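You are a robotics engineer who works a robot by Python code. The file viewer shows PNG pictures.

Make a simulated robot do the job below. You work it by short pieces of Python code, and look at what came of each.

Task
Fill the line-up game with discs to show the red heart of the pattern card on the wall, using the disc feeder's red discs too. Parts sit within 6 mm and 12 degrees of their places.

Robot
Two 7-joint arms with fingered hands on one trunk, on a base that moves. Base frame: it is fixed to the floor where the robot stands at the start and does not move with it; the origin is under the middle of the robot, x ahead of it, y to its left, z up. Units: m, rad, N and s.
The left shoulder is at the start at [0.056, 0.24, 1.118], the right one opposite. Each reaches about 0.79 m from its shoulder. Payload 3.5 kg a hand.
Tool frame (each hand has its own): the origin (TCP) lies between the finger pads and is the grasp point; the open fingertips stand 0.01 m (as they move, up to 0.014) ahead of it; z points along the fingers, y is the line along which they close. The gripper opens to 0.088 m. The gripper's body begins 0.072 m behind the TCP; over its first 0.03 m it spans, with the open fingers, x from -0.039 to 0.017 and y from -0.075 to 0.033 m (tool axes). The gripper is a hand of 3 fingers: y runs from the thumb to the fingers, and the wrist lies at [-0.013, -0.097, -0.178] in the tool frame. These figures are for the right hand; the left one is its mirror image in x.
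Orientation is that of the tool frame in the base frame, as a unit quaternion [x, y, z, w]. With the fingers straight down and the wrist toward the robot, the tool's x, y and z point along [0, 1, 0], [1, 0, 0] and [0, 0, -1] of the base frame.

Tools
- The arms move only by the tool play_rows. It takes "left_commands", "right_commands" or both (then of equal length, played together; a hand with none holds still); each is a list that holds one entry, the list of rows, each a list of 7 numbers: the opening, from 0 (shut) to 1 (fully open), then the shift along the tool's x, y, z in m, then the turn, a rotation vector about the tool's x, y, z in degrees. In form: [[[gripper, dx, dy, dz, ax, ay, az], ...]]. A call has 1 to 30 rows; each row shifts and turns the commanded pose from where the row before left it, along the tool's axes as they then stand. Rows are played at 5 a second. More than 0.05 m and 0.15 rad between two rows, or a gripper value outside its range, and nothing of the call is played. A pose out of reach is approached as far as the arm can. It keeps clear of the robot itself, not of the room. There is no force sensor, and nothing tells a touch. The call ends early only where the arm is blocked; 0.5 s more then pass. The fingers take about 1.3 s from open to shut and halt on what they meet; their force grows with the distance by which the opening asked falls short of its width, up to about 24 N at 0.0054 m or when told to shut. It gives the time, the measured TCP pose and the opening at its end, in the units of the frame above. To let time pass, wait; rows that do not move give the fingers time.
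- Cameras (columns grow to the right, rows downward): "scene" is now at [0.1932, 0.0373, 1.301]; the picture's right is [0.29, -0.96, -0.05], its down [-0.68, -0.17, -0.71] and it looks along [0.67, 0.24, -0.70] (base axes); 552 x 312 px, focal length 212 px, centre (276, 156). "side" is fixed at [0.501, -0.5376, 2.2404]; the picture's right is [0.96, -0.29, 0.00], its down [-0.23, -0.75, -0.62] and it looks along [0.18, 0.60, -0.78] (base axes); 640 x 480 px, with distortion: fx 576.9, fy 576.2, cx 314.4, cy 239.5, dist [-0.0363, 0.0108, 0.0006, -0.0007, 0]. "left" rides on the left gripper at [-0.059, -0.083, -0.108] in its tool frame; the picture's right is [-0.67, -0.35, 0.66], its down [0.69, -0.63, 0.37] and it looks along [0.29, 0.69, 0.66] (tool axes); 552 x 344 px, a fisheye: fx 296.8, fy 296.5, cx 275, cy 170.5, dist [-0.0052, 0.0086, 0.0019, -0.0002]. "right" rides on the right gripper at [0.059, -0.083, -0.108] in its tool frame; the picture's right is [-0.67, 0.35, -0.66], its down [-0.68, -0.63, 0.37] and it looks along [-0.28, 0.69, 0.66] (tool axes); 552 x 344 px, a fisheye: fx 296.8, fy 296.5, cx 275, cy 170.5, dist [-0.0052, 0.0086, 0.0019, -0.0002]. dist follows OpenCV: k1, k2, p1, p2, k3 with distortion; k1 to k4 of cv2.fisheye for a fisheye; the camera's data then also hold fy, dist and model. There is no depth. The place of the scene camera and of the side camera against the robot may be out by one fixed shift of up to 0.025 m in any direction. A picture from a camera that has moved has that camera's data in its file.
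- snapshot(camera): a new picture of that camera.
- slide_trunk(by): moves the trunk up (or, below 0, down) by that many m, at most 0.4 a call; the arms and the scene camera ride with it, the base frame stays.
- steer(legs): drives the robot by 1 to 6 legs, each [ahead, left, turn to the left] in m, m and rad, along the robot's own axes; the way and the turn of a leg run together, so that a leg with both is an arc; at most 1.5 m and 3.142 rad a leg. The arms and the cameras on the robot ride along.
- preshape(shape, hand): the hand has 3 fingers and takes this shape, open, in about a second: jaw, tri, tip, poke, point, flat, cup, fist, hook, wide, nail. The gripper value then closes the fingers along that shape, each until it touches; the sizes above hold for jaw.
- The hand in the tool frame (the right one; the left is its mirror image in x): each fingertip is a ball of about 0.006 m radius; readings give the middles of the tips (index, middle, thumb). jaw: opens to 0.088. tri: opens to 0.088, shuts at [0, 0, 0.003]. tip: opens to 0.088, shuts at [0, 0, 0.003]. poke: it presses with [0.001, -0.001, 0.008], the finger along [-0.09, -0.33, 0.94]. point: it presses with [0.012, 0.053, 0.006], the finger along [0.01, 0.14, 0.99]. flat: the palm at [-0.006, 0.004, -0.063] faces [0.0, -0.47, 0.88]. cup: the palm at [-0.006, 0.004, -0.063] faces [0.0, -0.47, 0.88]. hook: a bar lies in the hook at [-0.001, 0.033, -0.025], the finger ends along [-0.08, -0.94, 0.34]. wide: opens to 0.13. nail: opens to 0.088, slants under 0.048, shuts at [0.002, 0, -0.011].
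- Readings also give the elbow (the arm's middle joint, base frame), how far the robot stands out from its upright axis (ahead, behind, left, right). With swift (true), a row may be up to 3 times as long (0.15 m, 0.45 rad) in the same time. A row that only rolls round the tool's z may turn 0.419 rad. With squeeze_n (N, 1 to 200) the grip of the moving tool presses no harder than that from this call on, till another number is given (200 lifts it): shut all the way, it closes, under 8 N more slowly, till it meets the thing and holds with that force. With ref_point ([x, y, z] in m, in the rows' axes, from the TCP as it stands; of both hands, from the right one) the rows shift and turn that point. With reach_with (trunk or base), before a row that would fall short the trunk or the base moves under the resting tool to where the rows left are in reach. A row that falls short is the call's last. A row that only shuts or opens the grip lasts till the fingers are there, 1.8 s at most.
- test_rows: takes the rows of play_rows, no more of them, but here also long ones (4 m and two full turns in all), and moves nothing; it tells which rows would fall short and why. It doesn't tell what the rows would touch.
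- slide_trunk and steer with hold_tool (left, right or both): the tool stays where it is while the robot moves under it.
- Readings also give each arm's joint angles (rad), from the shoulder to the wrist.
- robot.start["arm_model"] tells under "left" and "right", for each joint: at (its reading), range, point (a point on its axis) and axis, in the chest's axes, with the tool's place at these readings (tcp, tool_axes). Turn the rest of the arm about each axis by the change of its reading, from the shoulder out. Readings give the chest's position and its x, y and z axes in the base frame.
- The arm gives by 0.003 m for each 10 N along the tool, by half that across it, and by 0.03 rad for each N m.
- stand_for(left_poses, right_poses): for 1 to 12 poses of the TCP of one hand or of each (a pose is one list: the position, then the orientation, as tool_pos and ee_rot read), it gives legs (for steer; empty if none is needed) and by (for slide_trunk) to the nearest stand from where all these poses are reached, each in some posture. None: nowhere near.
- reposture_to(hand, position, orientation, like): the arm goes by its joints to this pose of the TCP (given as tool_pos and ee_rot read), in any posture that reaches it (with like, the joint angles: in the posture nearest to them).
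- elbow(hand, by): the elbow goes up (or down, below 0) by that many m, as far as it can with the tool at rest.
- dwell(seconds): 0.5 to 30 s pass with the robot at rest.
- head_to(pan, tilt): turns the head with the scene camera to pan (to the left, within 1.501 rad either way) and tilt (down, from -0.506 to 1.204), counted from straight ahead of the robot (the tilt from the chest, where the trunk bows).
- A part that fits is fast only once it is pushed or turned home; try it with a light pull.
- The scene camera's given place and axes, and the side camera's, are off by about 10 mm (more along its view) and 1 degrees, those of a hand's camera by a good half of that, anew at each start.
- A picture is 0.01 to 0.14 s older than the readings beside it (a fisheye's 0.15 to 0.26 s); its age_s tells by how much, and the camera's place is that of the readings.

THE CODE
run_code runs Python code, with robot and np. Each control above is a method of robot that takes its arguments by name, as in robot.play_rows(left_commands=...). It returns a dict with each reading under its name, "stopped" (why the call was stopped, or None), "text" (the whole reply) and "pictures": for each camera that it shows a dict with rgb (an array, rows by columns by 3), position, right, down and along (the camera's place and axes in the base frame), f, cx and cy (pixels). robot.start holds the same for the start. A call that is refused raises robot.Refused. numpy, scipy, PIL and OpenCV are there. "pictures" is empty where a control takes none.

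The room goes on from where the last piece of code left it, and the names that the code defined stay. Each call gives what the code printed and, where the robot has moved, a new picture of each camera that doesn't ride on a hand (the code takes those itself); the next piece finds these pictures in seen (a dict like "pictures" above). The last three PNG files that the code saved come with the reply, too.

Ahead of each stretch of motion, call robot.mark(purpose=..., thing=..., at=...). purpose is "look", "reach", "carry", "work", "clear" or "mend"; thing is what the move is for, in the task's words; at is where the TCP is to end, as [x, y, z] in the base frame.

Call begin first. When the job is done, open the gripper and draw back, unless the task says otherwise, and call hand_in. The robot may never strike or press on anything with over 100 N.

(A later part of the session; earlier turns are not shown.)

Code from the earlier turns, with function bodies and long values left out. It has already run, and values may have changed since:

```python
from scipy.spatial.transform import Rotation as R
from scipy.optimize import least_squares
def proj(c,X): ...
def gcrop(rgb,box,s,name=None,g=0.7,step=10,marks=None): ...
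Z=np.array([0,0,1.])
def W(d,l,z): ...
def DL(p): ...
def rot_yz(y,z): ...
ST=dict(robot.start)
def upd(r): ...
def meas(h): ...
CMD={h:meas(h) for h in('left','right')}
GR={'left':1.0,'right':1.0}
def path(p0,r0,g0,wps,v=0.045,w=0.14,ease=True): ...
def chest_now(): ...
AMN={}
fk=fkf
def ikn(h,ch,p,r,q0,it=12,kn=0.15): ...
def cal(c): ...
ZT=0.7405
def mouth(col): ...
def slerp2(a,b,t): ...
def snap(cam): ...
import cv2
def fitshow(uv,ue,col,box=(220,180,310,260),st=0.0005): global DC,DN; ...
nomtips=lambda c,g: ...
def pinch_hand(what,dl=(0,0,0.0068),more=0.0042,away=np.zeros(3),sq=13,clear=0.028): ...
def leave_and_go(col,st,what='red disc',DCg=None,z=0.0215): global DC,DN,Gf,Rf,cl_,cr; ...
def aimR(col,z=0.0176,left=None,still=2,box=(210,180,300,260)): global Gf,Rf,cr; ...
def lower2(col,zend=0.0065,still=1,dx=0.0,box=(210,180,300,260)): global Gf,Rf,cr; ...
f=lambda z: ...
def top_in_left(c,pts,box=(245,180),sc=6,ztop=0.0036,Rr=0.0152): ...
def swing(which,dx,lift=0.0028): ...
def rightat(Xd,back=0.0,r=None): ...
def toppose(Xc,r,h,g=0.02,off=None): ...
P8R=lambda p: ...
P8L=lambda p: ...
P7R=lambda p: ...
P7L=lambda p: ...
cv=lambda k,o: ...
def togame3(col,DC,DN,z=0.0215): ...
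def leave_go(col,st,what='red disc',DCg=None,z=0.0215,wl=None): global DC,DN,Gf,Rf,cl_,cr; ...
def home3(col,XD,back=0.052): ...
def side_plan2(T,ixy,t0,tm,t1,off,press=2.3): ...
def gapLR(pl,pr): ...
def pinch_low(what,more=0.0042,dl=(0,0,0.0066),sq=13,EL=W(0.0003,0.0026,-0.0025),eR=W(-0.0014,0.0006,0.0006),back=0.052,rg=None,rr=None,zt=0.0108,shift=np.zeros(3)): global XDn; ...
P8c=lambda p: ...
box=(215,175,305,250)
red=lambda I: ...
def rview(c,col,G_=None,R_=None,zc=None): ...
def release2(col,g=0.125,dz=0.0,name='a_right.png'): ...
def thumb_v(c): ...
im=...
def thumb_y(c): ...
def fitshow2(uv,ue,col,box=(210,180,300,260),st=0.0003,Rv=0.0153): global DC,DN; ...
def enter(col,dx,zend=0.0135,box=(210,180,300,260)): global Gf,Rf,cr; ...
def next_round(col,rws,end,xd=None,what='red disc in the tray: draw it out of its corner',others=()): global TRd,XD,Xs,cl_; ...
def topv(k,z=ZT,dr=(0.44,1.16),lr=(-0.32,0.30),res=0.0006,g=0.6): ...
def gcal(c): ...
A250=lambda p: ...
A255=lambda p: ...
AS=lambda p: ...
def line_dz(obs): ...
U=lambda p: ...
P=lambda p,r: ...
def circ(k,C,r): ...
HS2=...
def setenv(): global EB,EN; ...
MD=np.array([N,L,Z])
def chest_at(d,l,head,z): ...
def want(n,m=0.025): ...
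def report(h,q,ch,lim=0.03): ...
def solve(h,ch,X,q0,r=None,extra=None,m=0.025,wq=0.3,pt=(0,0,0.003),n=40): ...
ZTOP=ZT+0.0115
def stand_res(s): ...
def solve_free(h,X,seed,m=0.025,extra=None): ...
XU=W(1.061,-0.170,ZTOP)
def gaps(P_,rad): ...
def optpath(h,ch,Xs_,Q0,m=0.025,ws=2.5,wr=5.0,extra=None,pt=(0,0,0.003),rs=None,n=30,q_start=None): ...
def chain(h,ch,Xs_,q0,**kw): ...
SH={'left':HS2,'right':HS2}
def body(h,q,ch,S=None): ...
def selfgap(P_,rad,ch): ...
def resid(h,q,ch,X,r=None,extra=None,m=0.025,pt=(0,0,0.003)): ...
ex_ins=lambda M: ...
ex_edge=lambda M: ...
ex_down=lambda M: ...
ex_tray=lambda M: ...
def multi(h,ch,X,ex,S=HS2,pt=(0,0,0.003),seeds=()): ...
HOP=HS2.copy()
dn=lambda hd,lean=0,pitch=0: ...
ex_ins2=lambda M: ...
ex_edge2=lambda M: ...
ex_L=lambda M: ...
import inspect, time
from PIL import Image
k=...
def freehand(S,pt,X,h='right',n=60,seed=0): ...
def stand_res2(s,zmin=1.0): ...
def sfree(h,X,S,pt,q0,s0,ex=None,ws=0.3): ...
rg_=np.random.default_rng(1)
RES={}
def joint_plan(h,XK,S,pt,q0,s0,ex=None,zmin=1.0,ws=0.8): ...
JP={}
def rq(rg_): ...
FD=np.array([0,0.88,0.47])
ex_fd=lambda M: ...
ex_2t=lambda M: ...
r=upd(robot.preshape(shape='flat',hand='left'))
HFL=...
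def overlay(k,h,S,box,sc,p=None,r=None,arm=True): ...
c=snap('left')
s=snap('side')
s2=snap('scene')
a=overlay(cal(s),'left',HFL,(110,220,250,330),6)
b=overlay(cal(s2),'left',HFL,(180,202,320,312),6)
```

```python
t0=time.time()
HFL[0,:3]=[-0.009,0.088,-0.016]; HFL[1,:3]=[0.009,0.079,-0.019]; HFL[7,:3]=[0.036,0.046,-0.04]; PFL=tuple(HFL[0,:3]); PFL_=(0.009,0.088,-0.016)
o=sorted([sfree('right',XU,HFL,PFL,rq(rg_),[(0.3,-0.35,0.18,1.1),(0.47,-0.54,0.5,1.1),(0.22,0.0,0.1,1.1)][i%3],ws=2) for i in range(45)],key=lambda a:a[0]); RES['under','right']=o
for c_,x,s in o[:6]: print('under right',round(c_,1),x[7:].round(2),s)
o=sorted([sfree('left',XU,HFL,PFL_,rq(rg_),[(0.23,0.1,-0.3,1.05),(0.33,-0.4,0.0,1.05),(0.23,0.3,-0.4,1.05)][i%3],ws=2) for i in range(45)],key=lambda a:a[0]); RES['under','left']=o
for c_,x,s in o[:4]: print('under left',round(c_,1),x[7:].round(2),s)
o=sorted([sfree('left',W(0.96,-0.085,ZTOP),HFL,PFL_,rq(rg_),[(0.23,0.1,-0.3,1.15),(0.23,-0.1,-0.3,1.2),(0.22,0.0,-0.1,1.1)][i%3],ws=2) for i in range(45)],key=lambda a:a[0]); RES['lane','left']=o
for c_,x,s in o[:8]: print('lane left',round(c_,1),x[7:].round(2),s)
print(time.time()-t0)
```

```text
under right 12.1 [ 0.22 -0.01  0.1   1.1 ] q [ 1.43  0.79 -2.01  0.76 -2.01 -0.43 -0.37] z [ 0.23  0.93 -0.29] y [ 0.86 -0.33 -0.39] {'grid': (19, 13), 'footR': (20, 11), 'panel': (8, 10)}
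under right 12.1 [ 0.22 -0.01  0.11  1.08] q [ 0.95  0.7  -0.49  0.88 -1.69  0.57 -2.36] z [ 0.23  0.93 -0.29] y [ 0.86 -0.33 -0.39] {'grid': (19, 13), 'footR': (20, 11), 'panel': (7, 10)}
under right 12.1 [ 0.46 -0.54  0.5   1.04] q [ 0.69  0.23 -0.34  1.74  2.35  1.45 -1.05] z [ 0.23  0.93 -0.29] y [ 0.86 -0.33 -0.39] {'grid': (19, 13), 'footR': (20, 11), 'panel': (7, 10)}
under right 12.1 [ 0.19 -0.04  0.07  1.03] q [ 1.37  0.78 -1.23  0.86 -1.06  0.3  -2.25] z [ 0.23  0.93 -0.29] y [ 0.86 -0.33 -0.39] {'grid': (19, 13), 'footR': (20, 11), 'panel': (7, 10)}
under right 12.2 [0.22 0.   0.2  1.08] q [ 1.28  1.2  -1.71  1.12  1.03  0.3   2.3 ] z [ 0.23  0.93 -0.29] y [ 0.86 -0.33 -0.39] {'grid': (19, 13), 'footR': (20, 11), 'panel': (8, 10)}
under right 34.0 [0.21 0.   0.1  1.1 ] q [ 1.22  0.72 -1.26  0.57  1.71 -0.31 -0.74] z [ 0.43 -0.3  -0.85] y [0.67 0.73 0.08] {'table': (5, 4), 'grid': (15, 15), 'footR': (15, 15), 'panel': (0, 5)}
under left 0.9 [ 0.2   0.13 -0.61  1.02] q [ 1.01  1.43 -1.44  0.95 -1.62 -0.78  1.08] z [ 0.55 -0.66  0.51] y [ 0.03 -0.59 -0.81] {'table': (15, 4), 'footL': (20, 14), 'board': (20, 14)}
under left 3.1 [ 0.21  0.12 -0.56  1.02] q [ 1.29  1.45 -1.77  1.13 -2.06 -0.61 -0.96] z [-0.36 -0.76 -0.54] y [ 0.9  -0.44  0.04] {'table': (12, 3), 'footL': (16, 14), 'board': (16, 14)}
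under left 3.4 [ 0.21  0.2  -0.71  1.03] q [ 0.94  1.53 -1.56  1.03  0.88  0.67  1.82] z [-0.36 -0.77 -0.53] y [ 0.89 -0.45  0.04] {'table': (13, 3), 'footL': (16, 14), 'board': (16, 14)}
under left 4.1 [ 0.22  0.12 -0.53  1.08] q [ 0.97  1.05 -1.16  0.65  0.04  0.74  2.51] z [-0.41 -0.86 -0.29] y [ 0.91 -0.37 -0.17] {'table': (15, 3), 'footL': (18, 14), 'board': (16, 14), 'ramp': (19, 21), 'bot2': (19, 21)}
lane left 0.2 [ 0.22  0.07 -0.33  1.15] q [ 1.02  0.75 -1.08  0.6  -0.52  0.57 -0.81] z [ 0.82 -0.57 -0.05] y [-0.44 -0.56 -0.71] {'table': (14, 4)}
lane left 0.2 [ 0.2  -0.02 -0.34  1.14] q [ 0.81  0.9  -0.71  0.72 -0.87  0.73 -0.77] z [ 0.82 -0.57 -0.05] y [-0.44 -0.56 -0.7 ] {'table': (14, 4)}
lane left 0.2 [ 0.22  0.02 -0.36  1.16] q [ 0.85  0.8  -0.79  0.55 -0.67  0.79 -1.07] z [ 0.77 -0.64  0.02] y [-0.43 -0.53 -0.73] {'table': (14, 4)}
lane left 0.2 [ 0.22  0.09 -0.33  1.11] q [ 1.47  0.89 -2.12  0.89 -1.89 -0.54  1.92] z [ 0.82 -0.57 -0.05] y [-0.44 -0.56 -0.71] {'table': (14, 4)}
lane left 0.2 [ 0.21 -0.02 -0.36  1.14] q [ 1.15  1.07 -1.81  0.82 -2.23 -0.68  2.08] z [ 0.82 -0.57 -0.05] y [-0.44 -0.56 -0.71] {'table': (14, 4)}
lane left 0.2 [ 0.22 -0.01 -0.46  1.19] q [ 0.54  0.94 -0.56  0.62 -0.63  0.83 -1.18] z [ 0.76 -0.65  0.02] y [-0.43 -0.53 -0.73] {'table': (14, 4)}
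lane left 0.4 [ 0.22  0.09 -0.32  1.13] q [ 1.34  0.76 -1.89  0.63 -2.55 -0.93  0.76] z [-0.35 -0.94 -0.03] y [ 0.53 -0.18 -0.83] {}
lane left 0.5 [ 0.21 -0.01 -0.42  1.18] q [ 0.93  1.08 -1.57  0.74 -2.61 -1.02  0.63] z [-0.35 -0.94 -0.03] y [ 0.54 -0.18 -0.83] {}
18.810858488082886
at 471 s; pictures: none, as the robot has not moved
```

```python
t0=time.time()
def want(n,m=0.025):
    M=np.full((n,len(EN)),m); M[17:]=m+0.012; M[:2,EN.index('table')]=-0.01; M[[2,7],EN.index('table')]=0.004; M[[3,8,5,4],EN.index('table')]=0.012; M[[0,1,2,7]]=np.minimum(M[[0,1,2,7]],0.014); M[[3,8,4,5]]=np.minimum(M[[3,8,4,5]],0.018); return M
KP=[(0.937,0.08),(0.966,0.04),(0.969,-0.01),(0.962,-0.08)]; XK=[W(d,l,ZTOP) for d,l in KP]
for i,(q0,s0) in enumerate((([0.86,0.73,-0.35,0.77,2.06,-1.19,1.53],(0.21,0.08,-0.35,1.13)),([0.9,1.0,-1.5,0.8,2.6,-1.0,1.0],(0.21,0.05,-0.35,1.15)),([0.81,0.9,-0.71,0.72,-0.87,0.73,-0.77],(0.21,0.05,-0.35,1.15)))):
    JP['lane',i]=joint_plan('left',XK,HFL,PFL_,[q0]*4,s0,zmin=1.1)
print(time.time()-t0)
```

```text
cost 7.4 stand [ 0.193  0.052 -0.344  1.133]
[0.937 0.08 ] q [ 0.79  0.96 -0.42  1.05  1.84 -1.6   1.83] z [-0.43 -0.68 -0.6 ] y [ 0.58  0.3  -0.76] {}
[0.966 0.04 ] q [ 0.86  0.89 -0.42  0.88  1.88 -1.41  1.7 ] z [-0.34 -0.82 -0.46] y [ 0.56  0.22 -0.8 ] {}
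[ 0.969 -0.01 ] q [ 0.87  0.83 -0.41  0.78  2.02 -1.25  1.58] z [-0.28 -0.93 -0.25] y [ 0.52  0.07 -0.85] {'board': (21, 12)}
[ 0.962 -0.08 ] q [ 0.92  0.69 -0.35  0.6   2.2  -1.18  1.39] z [-0.26 -0.97 -0.01] y [ 0.48 -0.12 -0.87] {'grid': (21, 12), 'board': (21, 15)}
cost 5.0 stand [ 0.197  0.052 -0.363  1.131]
[0.937 0.08 ] q [ 1.17  1.3  -1.41  1.24  2.04 -1.2   0.56] z [-0.46  0.27 -0.85] y [ 0.7  -0.47 -0.53] {'counter': (18, 4)}
[0.966 0.04 ] q [ 1.16  1.29 -1.5   1.24  2.08 -0.75  0.49] z [-0.38 -0.05 -0.92] y [ 0.83 -0.46 -0.32] {'footL': (11, 7)}
[ 0.969 -0.01 ] q [ 1.15  1.14 -1.45  0.94  2.47 -0.88 -0.1 ] z [-0.38 -0.03 -0.92] y [ 0.66 -0.71 -0.25] {'footL': (18, 7)}
[ 0.962 -0.08 ] q [ 1.15  0.97 -1.33  0.77  2.33 -0.82 -0.82] z [ 0.08  0.13 -0.99] y [ 0.2  -0.97 -0.11] {'table': (20, 4), 'footL': (16, 9), 'board': (19, 12)}
cost 0.7 stand [ 0.206 -0.021 -0.373  1.149]
[0.937 0.08 ] q [ 0.57  1.43 -0.85  1.41 -1.7   0.54 -0.43] z [ 0.58 -0.77 -0.28] y [-0.06  0.3  -0.95] {}
[0.966 0.04 ] q [ 0.66  1.36 -0.96  1.32 -1.5   0.32 -0.44] z [ 0.63 -0.77 -0.12] y [-0.01  0.15 -0.99] {}
[ 0.969 -0.01 ] q [ 0.69  1.26 -0.99  1.11 -0.78  0.27 -0.17] z [ 0.93 -0.32 -0.18] y [-0.34 -0.56 -0.76] {'table': (19, 4)}
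[ 0.962 -0.08 ] q [ 0.8   1.07 -1.01  0.84 -0.39  0.55 -0.77] z [ 0.86 -0.5  -0.12] y [-0.44 -0.59 -0.67] {'table': (14, 4)}
2.574601173400879
at 471 s; pictures: none, as the robot has not moved
```

```python
k=cal(s); box=(0,200,330,480); im=gcrop(s['rgb'],box,4,None,g=0.45,step=0)
bx_=np.array([0.189,0.178]); a=np.linspace(0,2*np.pi,60)
def dr(P,col):
    uv=(proj(k,P)-box[:2]+0.5)*4; cv2.polylines(im,[uv.astype(np.int32)],False,col,1,cv2.LINE_AA)
dr(np.array([W(bx_[0]+0.2*np.cos(t),bx_[1]+0.2*np.sin(t),0.72) for t in a]),(255,255,0))
dr(np.array([W(bx_[0]+0.3*np.cos(t),bx_[1]+0.3*np.sin(t),0.25) for t in a]),(0,255,255))
dr(np.array([W(0.455,l,0.74) for l in np.linspace(-0.243,0.8,20)]),(255,0,0))
Image.fromarray(im).save('a_2.png')
```

```text
Traceback (most recent call last):
  File "code363", line 1, in <module>
    k=cal(s); box=(0,200,330,480); im=gcrop(s['rgb'],box,4,None,g=0.45,step=0)
  File "code22", line 3, in cal
    def cal(c): return adj(basecam(c,'tcp'),cor[c['cam']])
                                                ~^^^^^^^
TypeError: string indices must be integers, not 'str'
at 471 s; pictures: none, as the robot has not moved
```

```python
sdp=snap('side'); k=cal(sdp); box=(0,200,330,480); im=gcrop(sdp['rgb'],box,4,None,g=0.45,step=0)
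bx_=np.array([0.189,0.178]); a=np.linspace(0,2*np.pi,60)
def dr(P,col):
    uv=(proj(k,P)-box[:2]+0.5)*4; cv2.polylines(im,[uv.astype(np.int32)],False,col,1,cv2.LINE_AA)
dr(np.array([W(bx_[0]+0.2*np.cos(t),bx_[1]+0.2*np.sin(t),0.72) for t in a]),(255,255,0))
dr(np.array([W(bx_[0]+0.3*np.cos(t),bx_[1]+0.3*np.sin(t),0.25) for t in a]),(0,255,255))
dr(np.array([W(0.455,l,0.74) for l in np.linspace(-0.243,0.8,20)]),(255,0,0))
Image.fromarray(im).save('a_2.png')
```

```text
at 471 s; pictures: a_2.png
```

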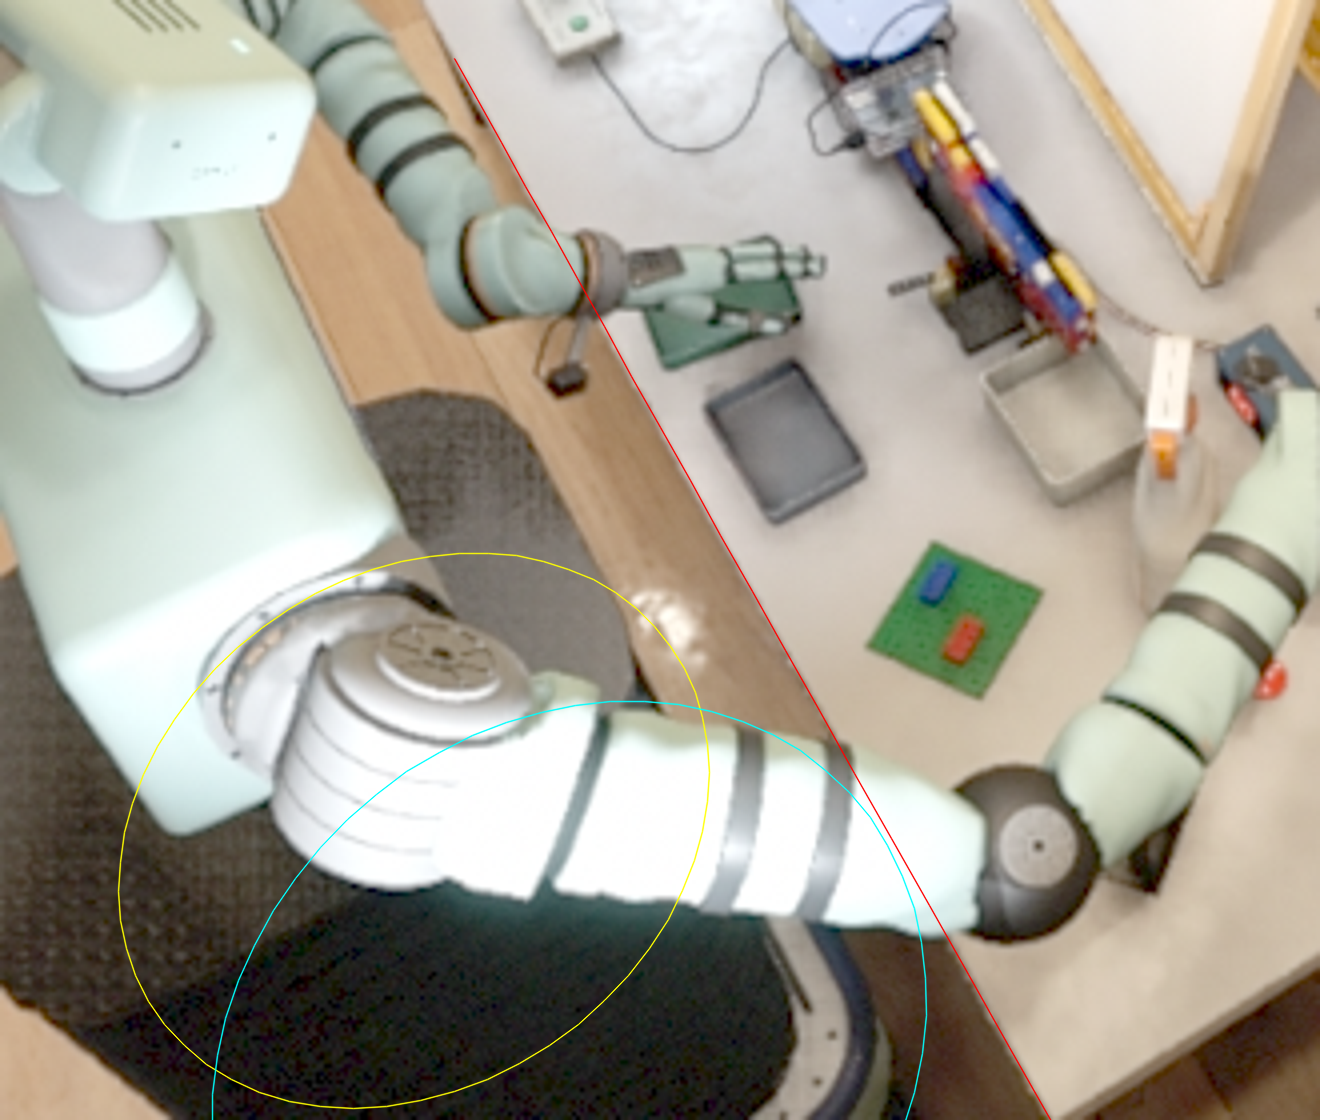

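```python
def rr_dist(p,s,u0,u1,hv,rc):
    a=np.radians(s[2]*100); q=np.atleast_2d(p)-s[:2]; u=q@[np.cos(a),np.sin(a)]; v=q@[-np.sin(a),np.cos(a)]
    dd=np.stack([np.maximum(u0+rc-u,u-u1+rc),np.abs(v)-hv+rc],1); return np.linalg.norm(np.maximum(dd,0),axis=1)+np.minimum(dd.max(1),0)-rc
EDGE=np.array([(0.455,l) for l in np.linspace(-0.243,0.6,40)]+[(d,-0.243) for d in np.linspace(0.455,1.25,40)])
def stand_gaps(s):
    s=np.array(s,float); return np.array([rr_dist([0.51,-0.195],s,-0.26,0.235,0.24,0.07)[0]-0.028,rr_dist(EDGE,s,-0.22,0.175,0.2,0.05).min(),rr_dist([1.02,-0.47],s,-0.26,0.235,0.24,0.07)[0]-0.11,s[1]+0.92-0.33])
def stand_res2(s,zmin=1.0): return np.r_[np.maximum(0,0.04-stand_gaps(s)),max(0,zmin-s[3]),max(0,s[3]-1.25)]/0.002
print(stand_gaps((0.189,0.178,0,1)),stand_gaps((0.19,0.05,-0.34,1)),stand_gaps((0.3,-0.33,0.18,1)))
ex_edge3=lambda M:np.r_[M[2,0]/0.02,(M[2,2]+0.03)/0.02,max(0,M[2,1])/0.01,max(0,0.8-M[1,2])/0.03,M[0,2]/0.5]
TASKS={'red2':(W(0.731,-0.063,ZTOP),HS2,(0,0,0.003),ex_down,[0.86,0.24,-0.76,1.4,1.39,-0.88,-0.38]),
 'edgeF':(W(0.73,-0.253,ZT+0.003),HOP,(0,0,0.003),ex_edge3,[0.4,0.6,-0.6,1.8,1.0,-1.0,2.0]),
 'edgeB':(W(0.935,-0.253,ZT+0.003),HOP,(0,0,0.003),ex_edge3,[0.9,0.6,-0.6,1.0,1.0,-1.3,2.0]),
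 'cream3':(W(0.947,-0.135,ZTOP),HS2,(0,0,0.003),ex_down,[1.31,0.34,-1.,0.72,1.82,-0.82,-0.82]),
 'red3':(W(0.96,-0.09,ZTOP),HFL,PFL,None,[1.11,0.19,-0.55,0.73,1.74,-0.9,1.58]),
 'under':(XU,HFL,PFL,None,[1.0,0.6,-0.5,0.8,1.6,-0.6,1.17]),
 'ins1':(mouth(1)+0.04*Z,HS2,(0,0,0.003),ex_ins2,[0.96,0.5,-0.73,1.23,1.17,-1.0,0.95]),
 'ins5':(mouth(5)+0.04*Z,HS2,(0,0,0.003),ex_ins2,[0.96,0.5,-0.73,1.23,1.17,-1.0,0.95])}
def opt_stand(s0,TASKS,zmin=1.06,Q0=None):
    nm=list(TASKS); n=len(nm); s0=np.array(s0,float); Q0=np.array([TASKS[k][4] for k in nm]) if Q0 is None else Q0
    def f(x):
        s=x[-4:]; ch=chest_at(s[0],s[1],s[2]*100,s[3]); Q=x[:-4].reshape(n,7); o=[]
        for i,k in enumerate(nm):
            X,S_,pt,ex,_=TASKS[k]; SH['right']=S_; o.append(resid('right',Q[i],ch,X,None,ex,0.025,pt))
        return np.concatenate(o+[0.15*(Q-Q0).ravel(),stand_res2(s,zmin),0.5*(s-s0)])
    so=least_squares(f,np.r_[Q0.ravel(),s0],x_scale=[1]*(7*n)+[.3]*4,max_nfev=40); s=so.x[-4:]; ch=chest_at(s[0],s[1],s[2]*100,s[3]); Q=so.x[:-4].reshape(n,7)
    print('cost',round(so.cost,1),'stand',s.round(3),stand_gaps(s).round(3))
    for k,q in zip(nm,Q): SH['right']=TASKS[k][1]; print(' ',k,report('right',q,ch,0.022))
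    SH['right']=HS2; return Q,s
t0=time.time(); OS=[opt_stand(s0,TASKS) for s0 in((0.21,-0.1,0.1,1.1),(0.27,-0.4,0.3,1.1),(0.45,-0.53,0.5,1.1))]; print(time.time()-t0)
```

```text
[0.158  0.091  0.6398 0.768 ] [0.1393 0.0275 0.6339 0.64  ] [-0.0216 -0.0007  0.3314  0.26  ]
cost 642.7 stand [ 0.2   -0.195  0.102  1.067] [0.042 0.067 0.462 0.395]
  red2 q [ 1.29  0.2  -0.72  1.01  1.61 -1.76  0.4 ] z [-0.32 -0.26 -0.91] y [ 0.29  0.89 -0.35] {'bot0': (21, 4)}
  edgeF q [ 0.36  0.71 -0.28  1.85  1.58 -1.15  2.72] z [ 0.29  0.96 -0.03] y [-0.01 -0.03 -1.  ] {}
  edgeB q [ 1.05  0.43 -0.03  0.63  1.68 -1.4   2.17] z [ 0.29  0.96 -0.03] y [-0.01 -0.03 -1.  ] {}
  cream3 q [ 1.3   0.41 -1.2   1.02  0.15 -0.96  1.41] z [ 0.58 -0.13 -0.8 ] y [0.75 0.47 0.47] {'table': (18, 8), 'grid': (-35, 11), 'footR': (9, 11), 'lip': (9, 15), 'tab': (9, 15)}
  red3 q [ 0.99  0.19 -0.54  1.13  0.3  -0.7   2.32] z [ 0.29  0.91 -0.3 ] y [ 0.86 -0.39 -0.33] {'grid': (-37, 10), 'footR': (12, 12), 'tab': (7, 10)}
  under q [ 1.31 -0.02  0.8   0.54  2.61  0.68  2.  ] z [ 0.44 -0.3  -0.85] y [0.67 0.73 0.09] {'table': (5, 4), 'grid': (15, 15), 'footR': (15, 15), 'panel': (0, 5)}
  ins1 q [ 1.62  0.27 -0.73  1.11  1.11 -1.67  1.68] z [ 0.04  0.3  -0.95] y [1.   0.05 0.06] {}
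  ins5 q [ 1.44  0.73 -0.74  1.58  1.34 -1.69  1.71] z [ 0.04  0.3  -0.95] y [1.   0.05 0.06] {}
cost 898.7 stand [ 0.176 -0.243  0.166  1.06 ] [0.07  0.092 0.467 0.347]
  red2 q [ 0.92  0.47 -0.63  1.46  1.53 -0.9  -0.62] z [ 0.19  0.41 -0.89] y [-0.11  0.91  0.39] {}
  edgeF q [ 0.45  0.77 -0.29  1.73  1.78 -1.21  2.59] z [ 0.1   0.99 -0.03] y [-0.   -0.03 -1.  ] {}
  edgeB q [ 1.07  0.51 -0.1   0.61  1.76 -1.35  2.17] z [ 0.26  0.97 -0.03] y [-0.01 -0.03 -1.  ] {}
  cream3 q [ 1.38  0.46 -1.32  0.99  0.61 -0.9  -1.01] z [ 1.   -0.   -0.07] y [-0.06  0.43 -0.9 ] {'table': (-18, 4), 'grid': (-29, 11), 'footR': (0, 12), 'lip': (11, 10), 'tab': (4, 10)}
  red3 q [ 1.11  0.36 -0.84  1.09  0.33 -0.88  1.81] z [ 0.22  0.48 -0.85] y [ 0.97 -0.03  0.23] {'table': (13, 3), 'grid': (-30, 10), 'footR': (2, 12), 'lip': (5, 11), 'tab': (-10, 9)}
  under q [1.18 0.14 0.2  0.54 2.14 0.03 1.35] z [0.88 0.11 0.46] y [ 0.38  0.4  -0.83] {'table': (17, 4), 'grid': (15, 13), 'footR': (14, 12), 'panel': (-17, 7)}
  ins1 q [ 1.23  0.3  -0.35  1.32  0.86 -1.05  1.55] z [-0.01  0.86 -0.51] y [1.   0.05 0.06] {}
  ins5 q [ 1.26  0.78 -0.54  1.61  1.24 -1.46  1.68] z [ 0.02  0.57 -0.82] y [1.   0.05 0.06] {}
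cost 16.7 stand [ 0.212 -0.304  0.374  1.137] [0.04  0.055 0.408 0.286]
  red2 q [ 0.87  0.65 -0.79  1.41  1.52 -1.13 -0.65] z [ 0.27  0.09 -0.96] y [-0.53  0.84 -0.07] {'bot0': (20, 5)}
  edgeF q [ 0.04  0.85 -0.22  1.68  1.86 -0.95  2.23] z [-0.08  1.   -0.03] y [ 0.   -0.03 -1.  ] {}
  edgeB q [ 0.64  0.67  0.04  0.67  1.93 -1.34  1.97] z [ 0.08  1.   -0.03] y [-0.   -0.03 -1.  ] {}
  cream3 q [ 1.09  0.65 -0.78  0.51  2.06 -0.91 -1.21] z [ 0.26  0.09 -0.96] y [-0.07  0.99  0.07] {'grid': (20, 13), 'footR': (17, 9), 'board': (20, 13)}
  red3 q [ 0.96  0.61 -0.36  0.63  2.02 -1.11  1.43] z [-0.33  0.94 -0.07] y [ 0.51  0.12 -0.85] {}
  under q [ 0.78  0.6  -0.42  0.88  0.64 -0.39  2.04] z [ 0.2   0.92 -0.34] y [ 0.87 -0.32 -0.37] {'grid': (20, 13), 'footR': (21, 11), 'panel': (7, 10)}
  ins1 q [ 1.06  0.28 -0.16  1.39  0.63 -1.81  1.64] z [ 0.04  0.38 -0.92] y [1.   0.05 0.06] {}
  ins5 q [ 0.88  0.97 -0.46  1.85  1.16 -1.78  1.97] z [ 0.04  0.35 -0.94] y [1.   0.05 0.06] {}
10.743759632110596
at 471 s; pictures: none, as the robot has not moved
```

```python
t0=time.time()
def resid(h,q,ch,X,r=None,extra=None,m=0.025,pt=(0,0,0.003)):
    tw,Rw,P_,rad=body(h,q,ch); G=gaps(P_,rad); rg=AMN[h]['rg']
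    o=[(tw+Rw@np.array(pt)-X)/0.001,np.maximum(0,want(len(rad),m)-G).max(1)/0.004,np.maximum(0,0.04-selfgap(P_,rad,ch))/0.01,np.maximum(0,np.maximum(rg[:,0]+0.3-q,q-rg[:,1]+0.3))/0.05,[max(0,0.8-q[3])/0.15,max(0,0.45-abs(q[5]))/0.15,max(0,abs(q[5])-1.8)/0.15]]
    if r is not None: o.append(R.from_matrix(Rw@r.as_matrix().T).as_rotvec()/0.005)
    if extra: o.append(extra(MD@Rw))
    return np.concatenate(o)
OS2=[opt_stand(s0,TASKS,Q0=OS[2][0]) for s0 in((0.21,-0.2,0.2,1.1),(0.212,-0.304,0.374,1.137),(0.33,-0.48,0.5,1.14),(0.45,-0.53,0.65,1.14))]; print(time.time()-t0)
```

```text
cost 29.5 stand [ 0.212 -0.29   0.322  1.097] [0.04  0.056 0.411 0.3  ]
  red2 q [ 0.91  0.66 -0.73  1.5   1.59 -1.13 -0.53] z [ 0.16  0.15 -0.97] y [-0.41  0.91  0.07] {}
  edgeF q [ 0.13  0.92 -0.24  1.79  1.89 -1.02  2.33] z [-0.09  1.   -0.03] y [ 0.   -0.03 -1.  ] {}
  edgeB q [ 0.73  0.69 -0.01  0.78  1.96 -1.46  2.09] z [ 0.02  1.   -0.03] y [ 0.   -0.03 -1.  ] {}
  cream3 q [ 1.19  0.69 -0.84  0.68  2.02 -0.99 -1.13] z [ 0.29  0.08 -0.95] y [-0.17  0.99  0.04] {'grid': (19, 13), 'footR': (18, 9), 'board': (19, 13), 'panel': (21, 14)}
  red3 q [ 0.94  0.51 -0.09  0.53  2.46 -1.14  1.69] z [0.2  0.83 0.52] y [ 0.07  0.52 -0.85] {'table': (21, 4), 'footR': (10, 10), 'panel': (15, 9)}
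  under q [ 0.82  0.57 -0.35  1.03  0.61 -0.52  2.12] z [ 0.24  0.93 -0.27] y [ 0.86 -0.33 -0.4 ] {'grid': (19, 13), 'footR': (19, 11), 'panel': (8, 10)}
  ins1 q [ 1.21  0.22 -0.16  1.38  0.69 -1.94  1.66] z [ 0.04  0.36 -0.93] y [1.   0.05 0.06] {}
  ins5 q [ 1.05  0.94 -0.47  1.85  1.27 -1.87  1.98] z [ 0.04  0.35 -0.93] y [1.   0.05 0.06] {}
cost 18.6 stand [ 0.212 -0.305  0.376  1.135] [0.04  0.055 0.408 0.285]
  red2 q [ 0.87  0.66 -0.79  1.41  1.52 -1.14 -0.64] z [ 0.27  0.08 -0.96] y [-0.53  0.85 -0.08] {'bot0': (20, 5)}
  edgeF q [ 0.03  0.85 -0.22  1.69  1.87 -0.95  2.23] z [-0.08  1.   -0.03] y [ 0.   -0.03 -1.  ] {}
  edgeB q [ 0.63  0.68  0.04  0.69  1.93 -1.34  1.98] z [ 0.08  1.   -0.03] y [-0.   -0.03 -1.  ] {}
  cream3 q [ 1.09  0.66 -0.79  0.53  2.06 -0.91 -1.2 ] z [ 0.26  0.09 -0.96] y [-0.07  0.99  0.07] {'grid': (20, 13), 'footR': (17, 9), 'board': (20, 13)}
  red3 q [ 0.95  0.62 -0.36  0.65  2.02 -1.11  1.44] z [-0.34  0.94 -0.07] y [ 0.51  0.12 -0.85] {}
  under q [ 0.78  0.6  -0.4   0.89  0.63 -0.4   2.05] z [ 0.2   0.92 -0.33] y [ 0.87 -0.32 -0.37] {'grid': (19, 13), 'footR': (21, 11), 'panel': (7, 10)}
  ins1 q [ 1.07  0.28 -0.16  1.38  0.63 -1.84  1.65] z [ 0.04  0.36 -0.93] y [1.   0.05 0.06] {}
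  ins5 q [ 0.89  0.97 -0.46  1.85  1.18 -1.8   1.97] z [ 0.04  0.33 -0.94] y [1.   0.05 0.06] {}
cost 15.4 stand [ 0.254 -0.375  0.49   1.164] [0.041 0.057 0.361 0.215]
  red2 q [ 0.63  0.79 -0.84  1.45  1.68 -0.47 -1.23] z [ 0.25  0.47 -0.85] y [-0.62  0.75  0.24] {}
  edgeF q [-0.14  0.77 -0.2   1.75  1.66 -0.77  2.28] z [-0.11  0.99 -0.03] y [ 0.   -0.03 -1.  ] {}
  edgeB q [ 0.42  0.68  0.12  0.8   1.96 -1.34  1.93] z [-0.08  1.   -0.03] y [ 0.   -0.03 -1.  ] {}
  cream3 q [ 0.73  0.74 -0.46  0.77  2.11 -0.87 -1.75] z [ 0.4   0.36 -0.84] y [-0.47  0.87  0.15] {'footR': (16, 9), 'board': (21, 13), 'panel': (21, 13)}
  red3 q [ 0.65  0.66 -0.21  0.86  2.02 -0.98  1.23] z [-0.46  0.89 -0.04] y [ 0.59  0.27 -0.76] {}
  under q [ 0.57  0.64 -0.36  1.04  0.11 -0.45  2.7 ] z [ 0.23  0.93 -0.29] y [ 0.86 -0.33 -0.39] {'grid': (19, 13), 'footR': (20, 11), 'panel': (7, 10)}
  ins1 q [ 0.97  0.14  0.05  1.39  0.34 -1.89  1.59] z [ 0.04  0.31 -0.95] y [1.   0.05 0.06] {}
  ins5 q [ 0.97  1.2  -0.81  1.94  1.23 -1.78  2.35] z [ 0.04  0.28 -0.96] y [1.   0.05 0.06] {}
cost 145.2 stand [ 0.337 -0.544  0.683  1.182] [0.126 0.149 0.285 0.046]
  red2 q [ 1.08  0.57 -1.11  0.82  1.92 -1.09 -1.04] z [ 0.27  0.07 -0.96] y [-0.88  0.42 -0.22] {'tower': (17, 6)}
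  edgeF q [-0.02  0.74 -0.28  1.59  1.8  -0.89  2.13] z [-0.56  0.83 -0.03] y [ 0.02 -0.03 -1.  ] {}
  edgeB q [ 0.45  0.72  0.11  0.57  2.1  -1.55  1.73] z [-0.54  0.84 -0.03] y [ 0.02 -0.03 -1.  ] {}
  cream3 q [ 1.02  0.75 -1.01  0.54  1.93 -1.04 -1.22] z [ 0.43 -0.04 -0.9 ] y [-0.66  0.67 -0.35] {'grid': (16, 6), 'board': (12, 13), 'panel': (14, 14), 'cup': (20, 14)}
  red3 q [ 0.5   0.52  0.08  0.65  2.53 -0.99  0.45] z [-0.57  0.79  0.23] y [ 0.6   0.59 -0.54] {'table': (17, 3), 'footR': (17, 10), 'panel': (15, 12)}
  under q [ 0.81  0.97 -1.81  0.67 -1.01 -0.99  1.43] z [0.81 0.52 0.25] y [-0.32  0.76 -0.57] {'table': (4, 4), 'panel': (-11, 5)}
  ins1 q [ 1.01  0.31 -0.09  1.16  0.37 -1.87  1.98] z [ 0.04  0.34 -0.94] y [1.   0.05 0.06] {}
  ins5 q [ 0.48  0.94 -0.35  2.03  0.74 -1.77  2.56] z [ 0.01  0.64 -0.77] y [1.   0.05 0.06] {}
12.51852035522461
at 471 s; pictures: none, as the robot has not moved
```

```python
t0=time.time(); S1=(0.182,0.04,-34,1.125); ch1=chest_at(*S1); SH['left']=HFL
WP=[(0.70,0.20,0.985),(0.77,0.165,0.985),(0.84,0.135,0.96),(0.895,0.105,0.91),(0.927,0.088,0.84),(0.937,0.08,0.78),(0.937,0.08,ZTOP),(0.966,0.04,ZTOP),(0.969,-0.01,ZTOP),(0.962,-0.08,ZTOP)]; XW=[W(*a) for a in WP]
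Ql=JP['lane',0][0]; Q0=chain('left',ch1,XW[5::-1],Ql[0],pt=PFL_,m=0.035)[::-1]+list(Ql)
QL1,c_=optpath('left',ch1,XW,Q0,pt=PFL_,ws=1.5,wr=3.0); print(c_)
for a,q in zip(WP,QL1): print(a,report('left',q,ch1,0.035))
print(time.time()-t0)
```

```text
11.476585917694537
(0.7, 0.2, 0.985) q [ 0.79  2.09 -0.53  2.22  2.57 -1.67  2.52] z [-0.41 -0.47 -0.78] y [ 0.5   0.61 -0.62] {}
(0.77, 0.165, 0.985) q [ 0.82  1.87 -0.5   2.    2.48 -1.73  2.45] z [-0.39 -0.55 -0.74] y [ 0.56  0.5  -0.66] {}
(0.84, 0.135, 0.96) q [ 0.86  1.62 -0.5   1.75  2.33 -1.77  2.35] z [-0.38 -0.61 -0.69] y [ 0.59  0.42 -0.69] {}
(0.895, 0.105, 0.91) q [ 0.88  1.37 -0.49  1.5   2.16 -1.79  2.23] z [-0.38 -0.65 -0.66] y [ 0.6   0.37 -0.71] {}
(0.927, 0.088, 0.84) q [ 0.86  1.19 -0.5   1.29  2.   -1.67  2.06] z [-0.37 -0.68 -0.63] y [ 0.59  0.36 -0.73] {}
(0.937, 0.08, 0.78) q [ 0.83  1.07 -0.5   1.14  1.9  -1.55  1.94] z [-0.36 -0.71 -0.61] y [ 0.57  0.35 -0.74] {}
(0.937, 0.08, 0.752) q [ 0.81  1.03 -0.5   1.08  1.88 -1.49  1.86] z [-0.36 -0.73 -0.58] y [ 0.56  0.34 -0.76] {'counter': (28, 3)}
(0.966, 0.04, 0.752) q [ 0.86  0.94 -0.47  0.91  1.91 -1.34  1.68] z [-0.31 -0.83 -0.47] y [ 0.59  0.22 -0.78] {'board': (29, 12)}
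(0.969, -0.01, 0.752) q [ 0.87  0.87 -0.44  0.85  1.98 -1.22  1.55] z [-0.3  -0.9  -0.33] y [ 0.6   0.09 -0.8 ] {'grid': (25, 11), 'footL': (33, 5), 'board': (29, 12)}
(0.962, -0.08, 0.752) q [ 0.98  0.76 -0.59  0.54  2.5  -1.17  1.21] z [-0.3  -0.95 -0.01] y [ 0.53 -0.16 -0.83] {'grid': (20, 11), 'footL': (27, 10), 'board': (24, 15), 'ramp': (29, 19), 'bot2': (25, 20)}
2.288451910018921
at 471 s; pictures: none, as the robot has not moved
```

```python
def pose_of(h,q,ch):
    t,Rm,_,_=fk(h,q); return ch[0]+ch[1].apply(t),ch[1]*R.from_matrix(Rm)
def simrun(h,ch,ps,q,S=None,every=3,lim=0.035,kn=0.15,quiet=False):
    if S is not None: SH[h]=S
    q=np.array(q,float); worst={}; Q=[]
    for i,(p,r,g) in enumerate(ps):
        q,e,J=ikn(h,ch,p,r,q,kn=kn); Q.append(q); tw,Rw,P_,rad=body(h,q,ch); G=gaps(P_,rad); G[[0,1,2,7],EN.index('table')]=1; sg=selfgap(P_,rad,ch).min()
        for j,nm in enumerate(EN):
            if G[:,j].min()<worst.get(nm,(lim,))[0]: worst[nm]=(G[:,j].min(),int(G[:,j].argmin()),i)
        if sg<worst.get('self',(lim,))[0]: worst['self']=(sg,0,i)
        if not quiet and(i%every==0 or i==len(ps)-1 or e>0.002): print(i,'tcp',DL(p).round(3),'q',q.round(2),'elbow',J[3].round(2),'e %.4f'%e if e>0.001 else '')
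    print('least room',{k:(int(v[0]*1000),)+v[1:] for k,v in worst.items()}); return Q
def tip_pose(X,r,pt): return X-r.apply(pt)
def carry(ch_a,ch_b,p,r): T=ch_b[1]*ch_a[1].inv(); return ch_b[0]+T.apply(p-ch_a[0]),T*r
def flatrot(fd,pn,h='right'):
    "tool orientation from the fingers' direction and the palm's normal (d,l,z)"
    f=W(*fd); f/=np.linalg.norm(f); n=W(*pn); n-=f*(n@f); n/=np.linalg.norm(n); return rot_yz(0.882*f-0.471*n,0.471*f+0.882*n)
RL=[pose_of('left',q,ch1)[1] for q in QL1]
for r_ in RL[4:]: M=MD@r_.as_matrix(); print('fingers',(M@FD).round(2),'palm',(M@[0,-0.47,0.88]).round(2))
M=MD@CMD['left'][1].as_matrix(); print('now fingers',(M@FD).round(2),'palm',(M@[0,-0.47,0.88]).round(2))
ch0=chest_now(); ch1h=chest_at(S1[0],S1[1],S1[2],1.214)
rT1=flatrot((0.75,-0.3,-0.55),(-0.35,-0.5,-0.75)); pT1=tip_pose(W(0.76,0.19,1.0),rT1,PFL_)
# the same pose before the trunk sinks and the base moves
pT0,rT0=carry(ch1h,ch0,pT1+0.089*Z,rT1); print(DL(pT0))
ps0=path(*CMD['left'],1.0,[(pT0,rT0,1.0)]); Q=simrun('left',ch0,ps0,ST['left_joint angles'],HFL)
wl1=[(tip_pose(W(0.85,0.135,0.965),slerp2(rT1,RL[4],0.55),PFL_),slerp2(rT1,RL[4],0.55),1.0)]+[(tip_pose(XW[i],RL[i],PFL_),RL[i],1.0) for i in range(4,10)]
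ps1=path(pT1,rT1,1.0,wl1); Q=simrun('left',ch1,ps1,Q[-1],every=1)
```

```text
fingers [ 0.34 -0.01 -0.94] palm [-0.6  -0.77 -0.22]
fingers [ 0.33 -0.02 -0.94] palm [-0.59 -0.78 -0.19]
fingers [ 0.32 -0.05 -0.94] palm [-0.58 -0.8  -0.16]
fingers [ 0.37 -0.19 -0.91] palm [-0.55 -0.83 -0.05]
fingers [ 0.39 -0.34 -0.85] palm [-0.54 -0.83  0.08]
fingers [ 0.33 -0.59 -0.74] palm [-0.52 -0.76  0.38]
now fingers [ 0.97 -0.07 -0.23] palm [-0.23 -0.07 -0.97]
[0.5164 0.57   1.0983]
0 tcp [0.525 0.373 0.868] q [ 0.43  1.17 -1.2   2.44  0.21 -1.45  2.14] elbow [0.32 0.68 1.09] 
1 tcp [0.524 0.401 0.901] q [ 0.4   1.34 -1.07  2.49  0.33 -1.36  2.19] elbow [0.3  0.7  1.13] e 0.0217
2 tcp [0.522 0.429 0.934] q [ 0.35  1.54 -0.92  2.49  0.44 -1.2   2.24] elbow [0.28 0.72 1.19] e 0.0555
3 tcp [0.521 0.457 0.967] q [ 0.28  1.79 -0.78  2.49  0.5  -0.97  2.33] elbow [0.26 0.71 1.26] e 0.0690
4 tcp [0.52  0.486 1.   ] q [ 0.26  2.07 -0.73  2.49  0.47 -0.66  2.46] elbow [0.25 0.69 1.34] e 0.0596
5 tcp [0.519 0.514 1.033] q [ 0.37  2.28 -0.83  2.49  0.46 -0.36  2.5 ] elbow [0.22 0.66 1.4 ] e 0.0316
6 tcp [0.518 0.542 1.065] q [ 0.37  2.46 -0.86  2.47  0.57 -0.06  2.39] elbow [0.21 0.63 1.43] 
7 tcp [0.516 0.57  1.098] q [ 0.28  2.55 -0.85  2.36  0.54  0.25  2.42] elbow [0.22 0.61 1.45] e 0.0329
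least room {'self': (30, 0, 0)}
0 tcp [0.705 0.153 1.009] q [ 0.26  2.55 -0.76  2.29  0.43  0.32  2.7 ] elbow [0.49 0.34 1.36] e 0.0535
1 tcp [0.738 0.128 1.007] q [ 0.03  2.55 -0.54  2.13  0.29  0.4   2.98] elbow [0.52 0.32 1.36] e 0.0449
2 tcp [0.769 0.106 1.004] q [-0.21  2.55 -0.39  1.96  0.39  0.55  2.98] elbow [0.55 0.3  1.34] e 0.0620
3 tcp [0.8   0.086 0.994] q [-0.42  2.55 -0.3   1.79  0.44  0.67  2.98] elbow [0.57 0.29 1.32] e 0.0786
4 tcp [0.831 0.067 0.968] q [-0.63  2.55 -0.22  1.62  0.5   0.74  2.98] elbow [0.59 0.28 1.3 ] e 0.1016
5 tcp [0.856 0.052 0.935] q [-0.81  2.55 -0.17  1.47  0.54  0.81  2.98] elbow [0.61 0.27 1.27] e 0.1350
6 tcp [0.875 0.04  0.898] q [-0.98  2.55 -0.14  1.34  0.58  0.86  2.98] elbow [0.62 0.27 1.25] e 0.1751
7 tcp [0.885 0.033 0.857] q [-1.12  2.55 -0.07  1.25  0.61  0.84  2.98] elbow [0.63 0.27 1.23] e 0.1971
8 tcp [0.889 0.033 0.814] q [-1.13  2.55  0.04  1.12  0.65  0.84  2.98] elbow [0.63 0.27 1.22] e 0.2125
9 tcp [0.91  0.014 0.815] q [-1.13  2.55  0.14  1.01  0.7   0.89  2.98] elbow [0.63 0.27 1.22] e 0.2439
10 tcp [ 0.918 -0.017  0.819] q [-1.13  2.55  0.26  0.97  0.77  0.91  2.98] elbow [0.63 0.26 1.22] e 0.2733
11 tcp [ 0.918 -0.046  0.823] q [-1.13  2.55  0.37  0.96  0.84  0.98  2.98] elbow [0.63 0.26 1.22] e 0.3081
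12 tcp [ 0.918 -0.068  0.826] q [-1.13  2.55  0.41  0.95  0.92  1.12  2.94] elbow [0.63 0.26 1.23] e 0.3423
13 tcp [ 0.917 -0.083  0.83 ] q [-1.13  2.55  0.41  0.96  1.03  1.27  2.82] elbow [0.63 0.26 1.22] e 0.3751
least room {'canvas': (-72, 13, 9), 'board': (1, 1, 8), 'divider': (3, 3, 9), 'topboard': (-14, 8, 13)}
at 471 s; pictures: none, as the robot has not moved
```

```python
t0=time.time(); SH['left']=HFL
WP=[(0.72,0.17,0.925),(0.78,0.155,0.925),(0.84,0.135,0.905),(0.895,0.108,0.865),(0.927,0.088,0.815),(0.937,0.08,0.78),(0.937,0.08,ZTOP),(0.966,0.04,ZTOP),(0.969,-0.01,ZTOP),(0.962,-0.075,ZTOP)]; XW=[W(*a) for a in WP]
Q0=[np.array([0.4,1.2,-0.6,2.0,1.3,-1.2,2.0])*(1-t)+t*Ql[0] for t in np.linspace(0,0.95,6)]+list(Ql)
Q0=[solve('left',ch1,X,q,pt=PFL_,wq=2.0)[0] for X,q in zip(XW,Q0)]
for a,q in zip(WP,Q0): print(a,report('left',q,ch1,0.035))
QL1,c_=optpath('left',ch1,XW,Q0,pt=PFL_,ws=2.0,wr=1.5,q_start=Q0[0]); print(c_)
for a,q in zip(WP,QL1): print(a,report('left',q,ch1,0.035))
wl1=[pose_of('left',q,ch1)+(1.0,) for q in QL1]; ps1=path(*wl1[0],wl1[1:]); Q=simrun('left',ch1,ps1,QL1[0],every=1)
print(time.time()-t0)
```

```text
(0.72, 0.17, 0.925) q [-0.2   1.02 -0.66  2.24 -0.67 -1.88  2.32] z [ 0.88  0.12 -0.47] y [ 0.48 -0.14  0.87] {'ramp': (30, 2), 'plate': (24, 15)}
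(0.78, 0.155, 0.925) q [ 0.56  1.91 -0.45  2.19  2.03 -1.34  2.26] z [-0.33 -0.46 -0.83] y [ 0.76  0.39 -0.52] {'bot2': (17, 8)}
(0.84, 0.135, 0.905) q [ 0.53  1.64 -0.37  1.98  1.94 -1.48  2.07] z [-0.35 -0.44 -0.83] y [ 0.82  0.28 -0.49] {'bot2': (24, 9)}
(0.895, 0.108, 0.865) q [ 0.62  1.37 -0.4   1.75  1.78 -1.56  1.95] z [-0.34 -0.45 -0.83] y [ 0.85  0.24 -0.47] {'bot2': (31, 11)}
(0.927, 0.088, 0.815) q [ 0.72  1.15 -0.41  1.42  1.8  -1.58  1.9 ] z [-0.38 -0.58 -0.72] y [ 0.74  0.28 -0.61] {}
(0.937, 0.08, 0.78) q [ 0.79  1.03 -0.4   1.16  1.85 -1.62  1.85] z [-0.41 -0.66 -0.63] y [ 0.63  0.3  -0.72] {}
(0.937, 0.08, 0.752) q [ 0.81  0.97 -0.41  1.05  1.83 -1.6   1.83] z [-0.41 -0.68 -0.61] y [ 0.58  0.32 -0.75] {'counter': (28, 3)}
(0.966, 0.04, 0.752) q [ 0.87  0.91 -0.41  0.87  1.88 -1.4   1.7 ] z [-0.31 -0.83 -0.47] y [ 0.57  0.23 -0.79] {'board': (26, 12)}
(0.969, -0.01, 0.752) q [ 0.89  0.85 -0.42  0.8   2.   -1.25  1.58] z [-0.28 -0.92 -0.29] y [ 0.55  0.09 -0.83] {'grid': (30, 11), 'board': (25, 12)}
(0.962, -0.075, 0.752) q [ 1.    0.84 -0.79  0.64  2.6  -1.03  1.3 ] z [-0.23 -0.97 -0.02] y [ 0.49 -0.1  -0.87] {'grid': (19, 12), 'footL': (30, 10), 'board': (23, 15), 'ramp': (33, 19), 'bot2': (32, 20)}
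28.483727323611703
(0.72, 0.17, 0.925) q [-0.2   1.02 -0.66  2.24 -0.67 -1.88  2.32] z [ 0.88  0.12 -0.47] y [ 0.48 -0.14  0.87] {'ramp': (30, 2), 'plate': (24, 15)}
(0.78, 0.155, 0.925) q [ 0.56  1.91 -0.45  2.19  2.03 -1.34  2.26] z [-0.33 -0.46 -0.83] y [ 0.76  0.39 -0.52] {'bot2': (17, 8)}
(0.84, 0.135, 0.905) q [ 0.53  1.64 -0.37  1.98  1.94 -1.48  2.07] z [-0.35 -0.44 -0.83] y [ 0.82  0.28 -0.49] {'bot2': (24, 9)}
(0.895, 0.108, 0.865) q [ 0.62  1.37 -0.4   1.75  1.78 -1.56  1.95] z [-0.34 -0.45 -0.83] y [ 0.85  0.24 -0.47] {'bot2': (31, 11)}
(0.927, 0.088, 0.815) q [ 0.72  1.15 -0.41  1.42  1.8  -1.58  1.9 ] z [-0.38 -0.58 -0.72] y [ 0.74  0.28 -0.61] {}
(0.937, 0.08, 0.78) q [ 0.79  1.03 -0.4   1.16  1.85 -1.62  1.85] z [-0.41 -0.66 -0.63] y [ 0.63  0.3  -0.72] {}
(0.937, 0.08, 0.752) q [ 0.81  0.97 -0.41  1.05  1.83 -1.6   1.83] z [-0.41 -0.68 -0.61] y [ 0.58  0.32 -0.75] {'counter': (28, 3)}
(0.966, 0.04, 0.752) q [ 0.87  0.91 -0.41  0.87  1.88 -1.4   1.7 ] z [-0.31 -0.83 -0.47] y [ 0.57  0.23 -0.79] {'board': (26, 12)}
(0.969, -0.01, 0.752) q [ 0.89  0.85 -0.42  0.8   2.   -1.25  1.58] z [-0.28 -0.92 -0.29] y [ 0.55  0.09 -0.83] {'grid': (30, 11), 'board': (25, 12)}
(0.962, -0.075, 0.752) q [ 1.    0.84 -0.79  0.64  2.6  -1.03  1.3 ] z [-0.23 -0.97 -0.02] y [ 0.49 -0.1  -0.87] {'grid': (19, 12), 'footL': (30, 10), 'board': (23, 15), 'ramp': (33, 19), 'bot2': (32, 20)}
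0 tcp [0.692 0.171 0.866] q [-0.25  1.02 -0.52  2.4  -0.5  -1.84  2.19] elbow [0.45 0.45 0.96] 
1 tcp [0.692 0.167 0.889] q [-0.26  0.97 -0.37  2.49 -0.29 -1.83  2.05] elbow [0.44 0.44 0.95] e 0.0181
2 tcp [0.693 0.162 0.907] q [-0.25  0.87 -0.2   2.49 -0.04 -1.87  1.91] elbow [0.43 0.43 0.93] e 0.0652
3 tcp [0.693 0.157 0.922] q [-0.18  0.73 -0.04  2.49  0.23 -1.98  1.78] elbow [0.43 0.4  0.9 ] e 0.0948
4 tcp [0.694 0.152 0.934] q [-0.04  0.55  0.1   2.49  0.51 -2.2   1.68] elbow [0.43 0.35 0.86] e 0.1010
5 tcp [0.696 0.147 0.943] q [ 0.15  0.33  0.24  2.49  0.75 -2.49  1.63] elbow [0.44 0.27 0.84] e 0.0876
6 tcp [0.697 0.141 0.95 ] q [ 0.39  0.07  0.42  2.49  0.88 -2.79  1.56] elbow [0.46 0.17 0.83] e 0.0653
7 tcp [0.699 0.135 0.954] q [ 0.69 -0.16  0.66  2.49  0.71 -2.84  1.28] elbow [0.47 0.07 0.87] e 0.0393
8 tcp [0.701 0.128 0.957] q [ 0.94 -0.25  0.88  2.49  0.52 -2.84  1.09] elbow [0.49 0.01 0.91] e 0.0126
9 tcp [0.704 0.122 0.959] q [ 1.14 -0.27  1.06  2.45  0.35 -2.82  0.98] elbow [ 0.5  -0.02  0.95] 
10 tcp [0.707 0.115 0.959] q [ 1.3  -0.26  1.22  2.36  0.19 -2.78  0.9 ] elbow [ 0.52 -0.04  0.99] 
11 tcp [0.711 0.109 0.959] q [ 1.44 -0.23  1.37  2.27  0.04 -2.73  0.85] elbow [ 0.53 -0.05  1.02] 
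12 tcp [0.731 0.102 0.953] q [ 1.49 -0.19  1.46  2.16 -0.02 -2.64  0.77] elbow [ 0.54 -0.05  1.04] 
13 tcp [0.771 0.095 0.935] q [ 1.47 -0.13  1.49  1.99 -0.02 -2.5   0.69] elbow [ 0.56 -0.04  1.03] 
14 tcp [0.804 0.08  0.909] q [ 1.42 -0.1   1.5   1.85 -0.02 -2.34  0.67] elbow [ 0.56 -0.03  1.02] 
15 tcp [0.835 0.063 0.883] q [ 1.4  -0.05  1.54  1.66 -0.04 -2.22  0.72] elbow [ 0.57 -0.01  1.02] 
16 tcp [0.86  0.048 0.861] q [ 1.41  0.03  1.6   1.44 -0.07 -2.13  0.83] elbow [0.59 0.   1.02] 
17 tcp [0.878 0.038 0.841] q [ 1.4   0.13  1.66  1.22 -0.12 -2.08  0.96] elbow [0.61 0.03 1.03] 
18 tcp [0.887 0.034 0.81 ] q [ 1.35  0.19  1.69  1.06 -0.12 -2.    1.04] elbow [0.62 0.05 1.02] 
19 tcp [0.911 0.014 0.815] q [ 1.35  0.26  1.72  0.93 -0.06 -1.91  1.09] elbow [0.63 0.06 1.02] 
20 tcp [ 0.921 -0.011  0.82 ] q [ 1.35  0.28  1.76  0.86  0.01 -1.85  1.12] elbow [0.64 0.07 1.02] 
21 tcp [ 0.923 -0.037  0.825] q [ 1.34  0.28  1.8   0.81  0.1  -1.82  1.13] elbow [0.63 0.07 1.02] 
22 tcp [ 0.923 -0.061  0.829] q [ 1.33  0.29  1.83  0.74  0.19 -1.79  1.17] elbow [0.64 0.07 1.01] 
23 tcp [ 0.923 -0.083  0.833] q [ 1.3   0.3   1.85  0.65  0.28 -1.74  1.19] elbow [0.64 0.08 1.01] 
least room {'ramp': (12, 1, 4), 'redtray': (33, 22, 5), 'bot2': (-47, 20, 18), 'bot1': (-30, 20, 18), 'self': (-7, 0, 7), 'bot0': (-17, 20, 16), 'counter': (29, 3, 18), 'board': (23, 15, 23), 'grid': (19, 12, 23), 'footL': (30, 10, 23)}
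0.6784210205078125
at 471 s; pictures: none, as the robot has not moved
```

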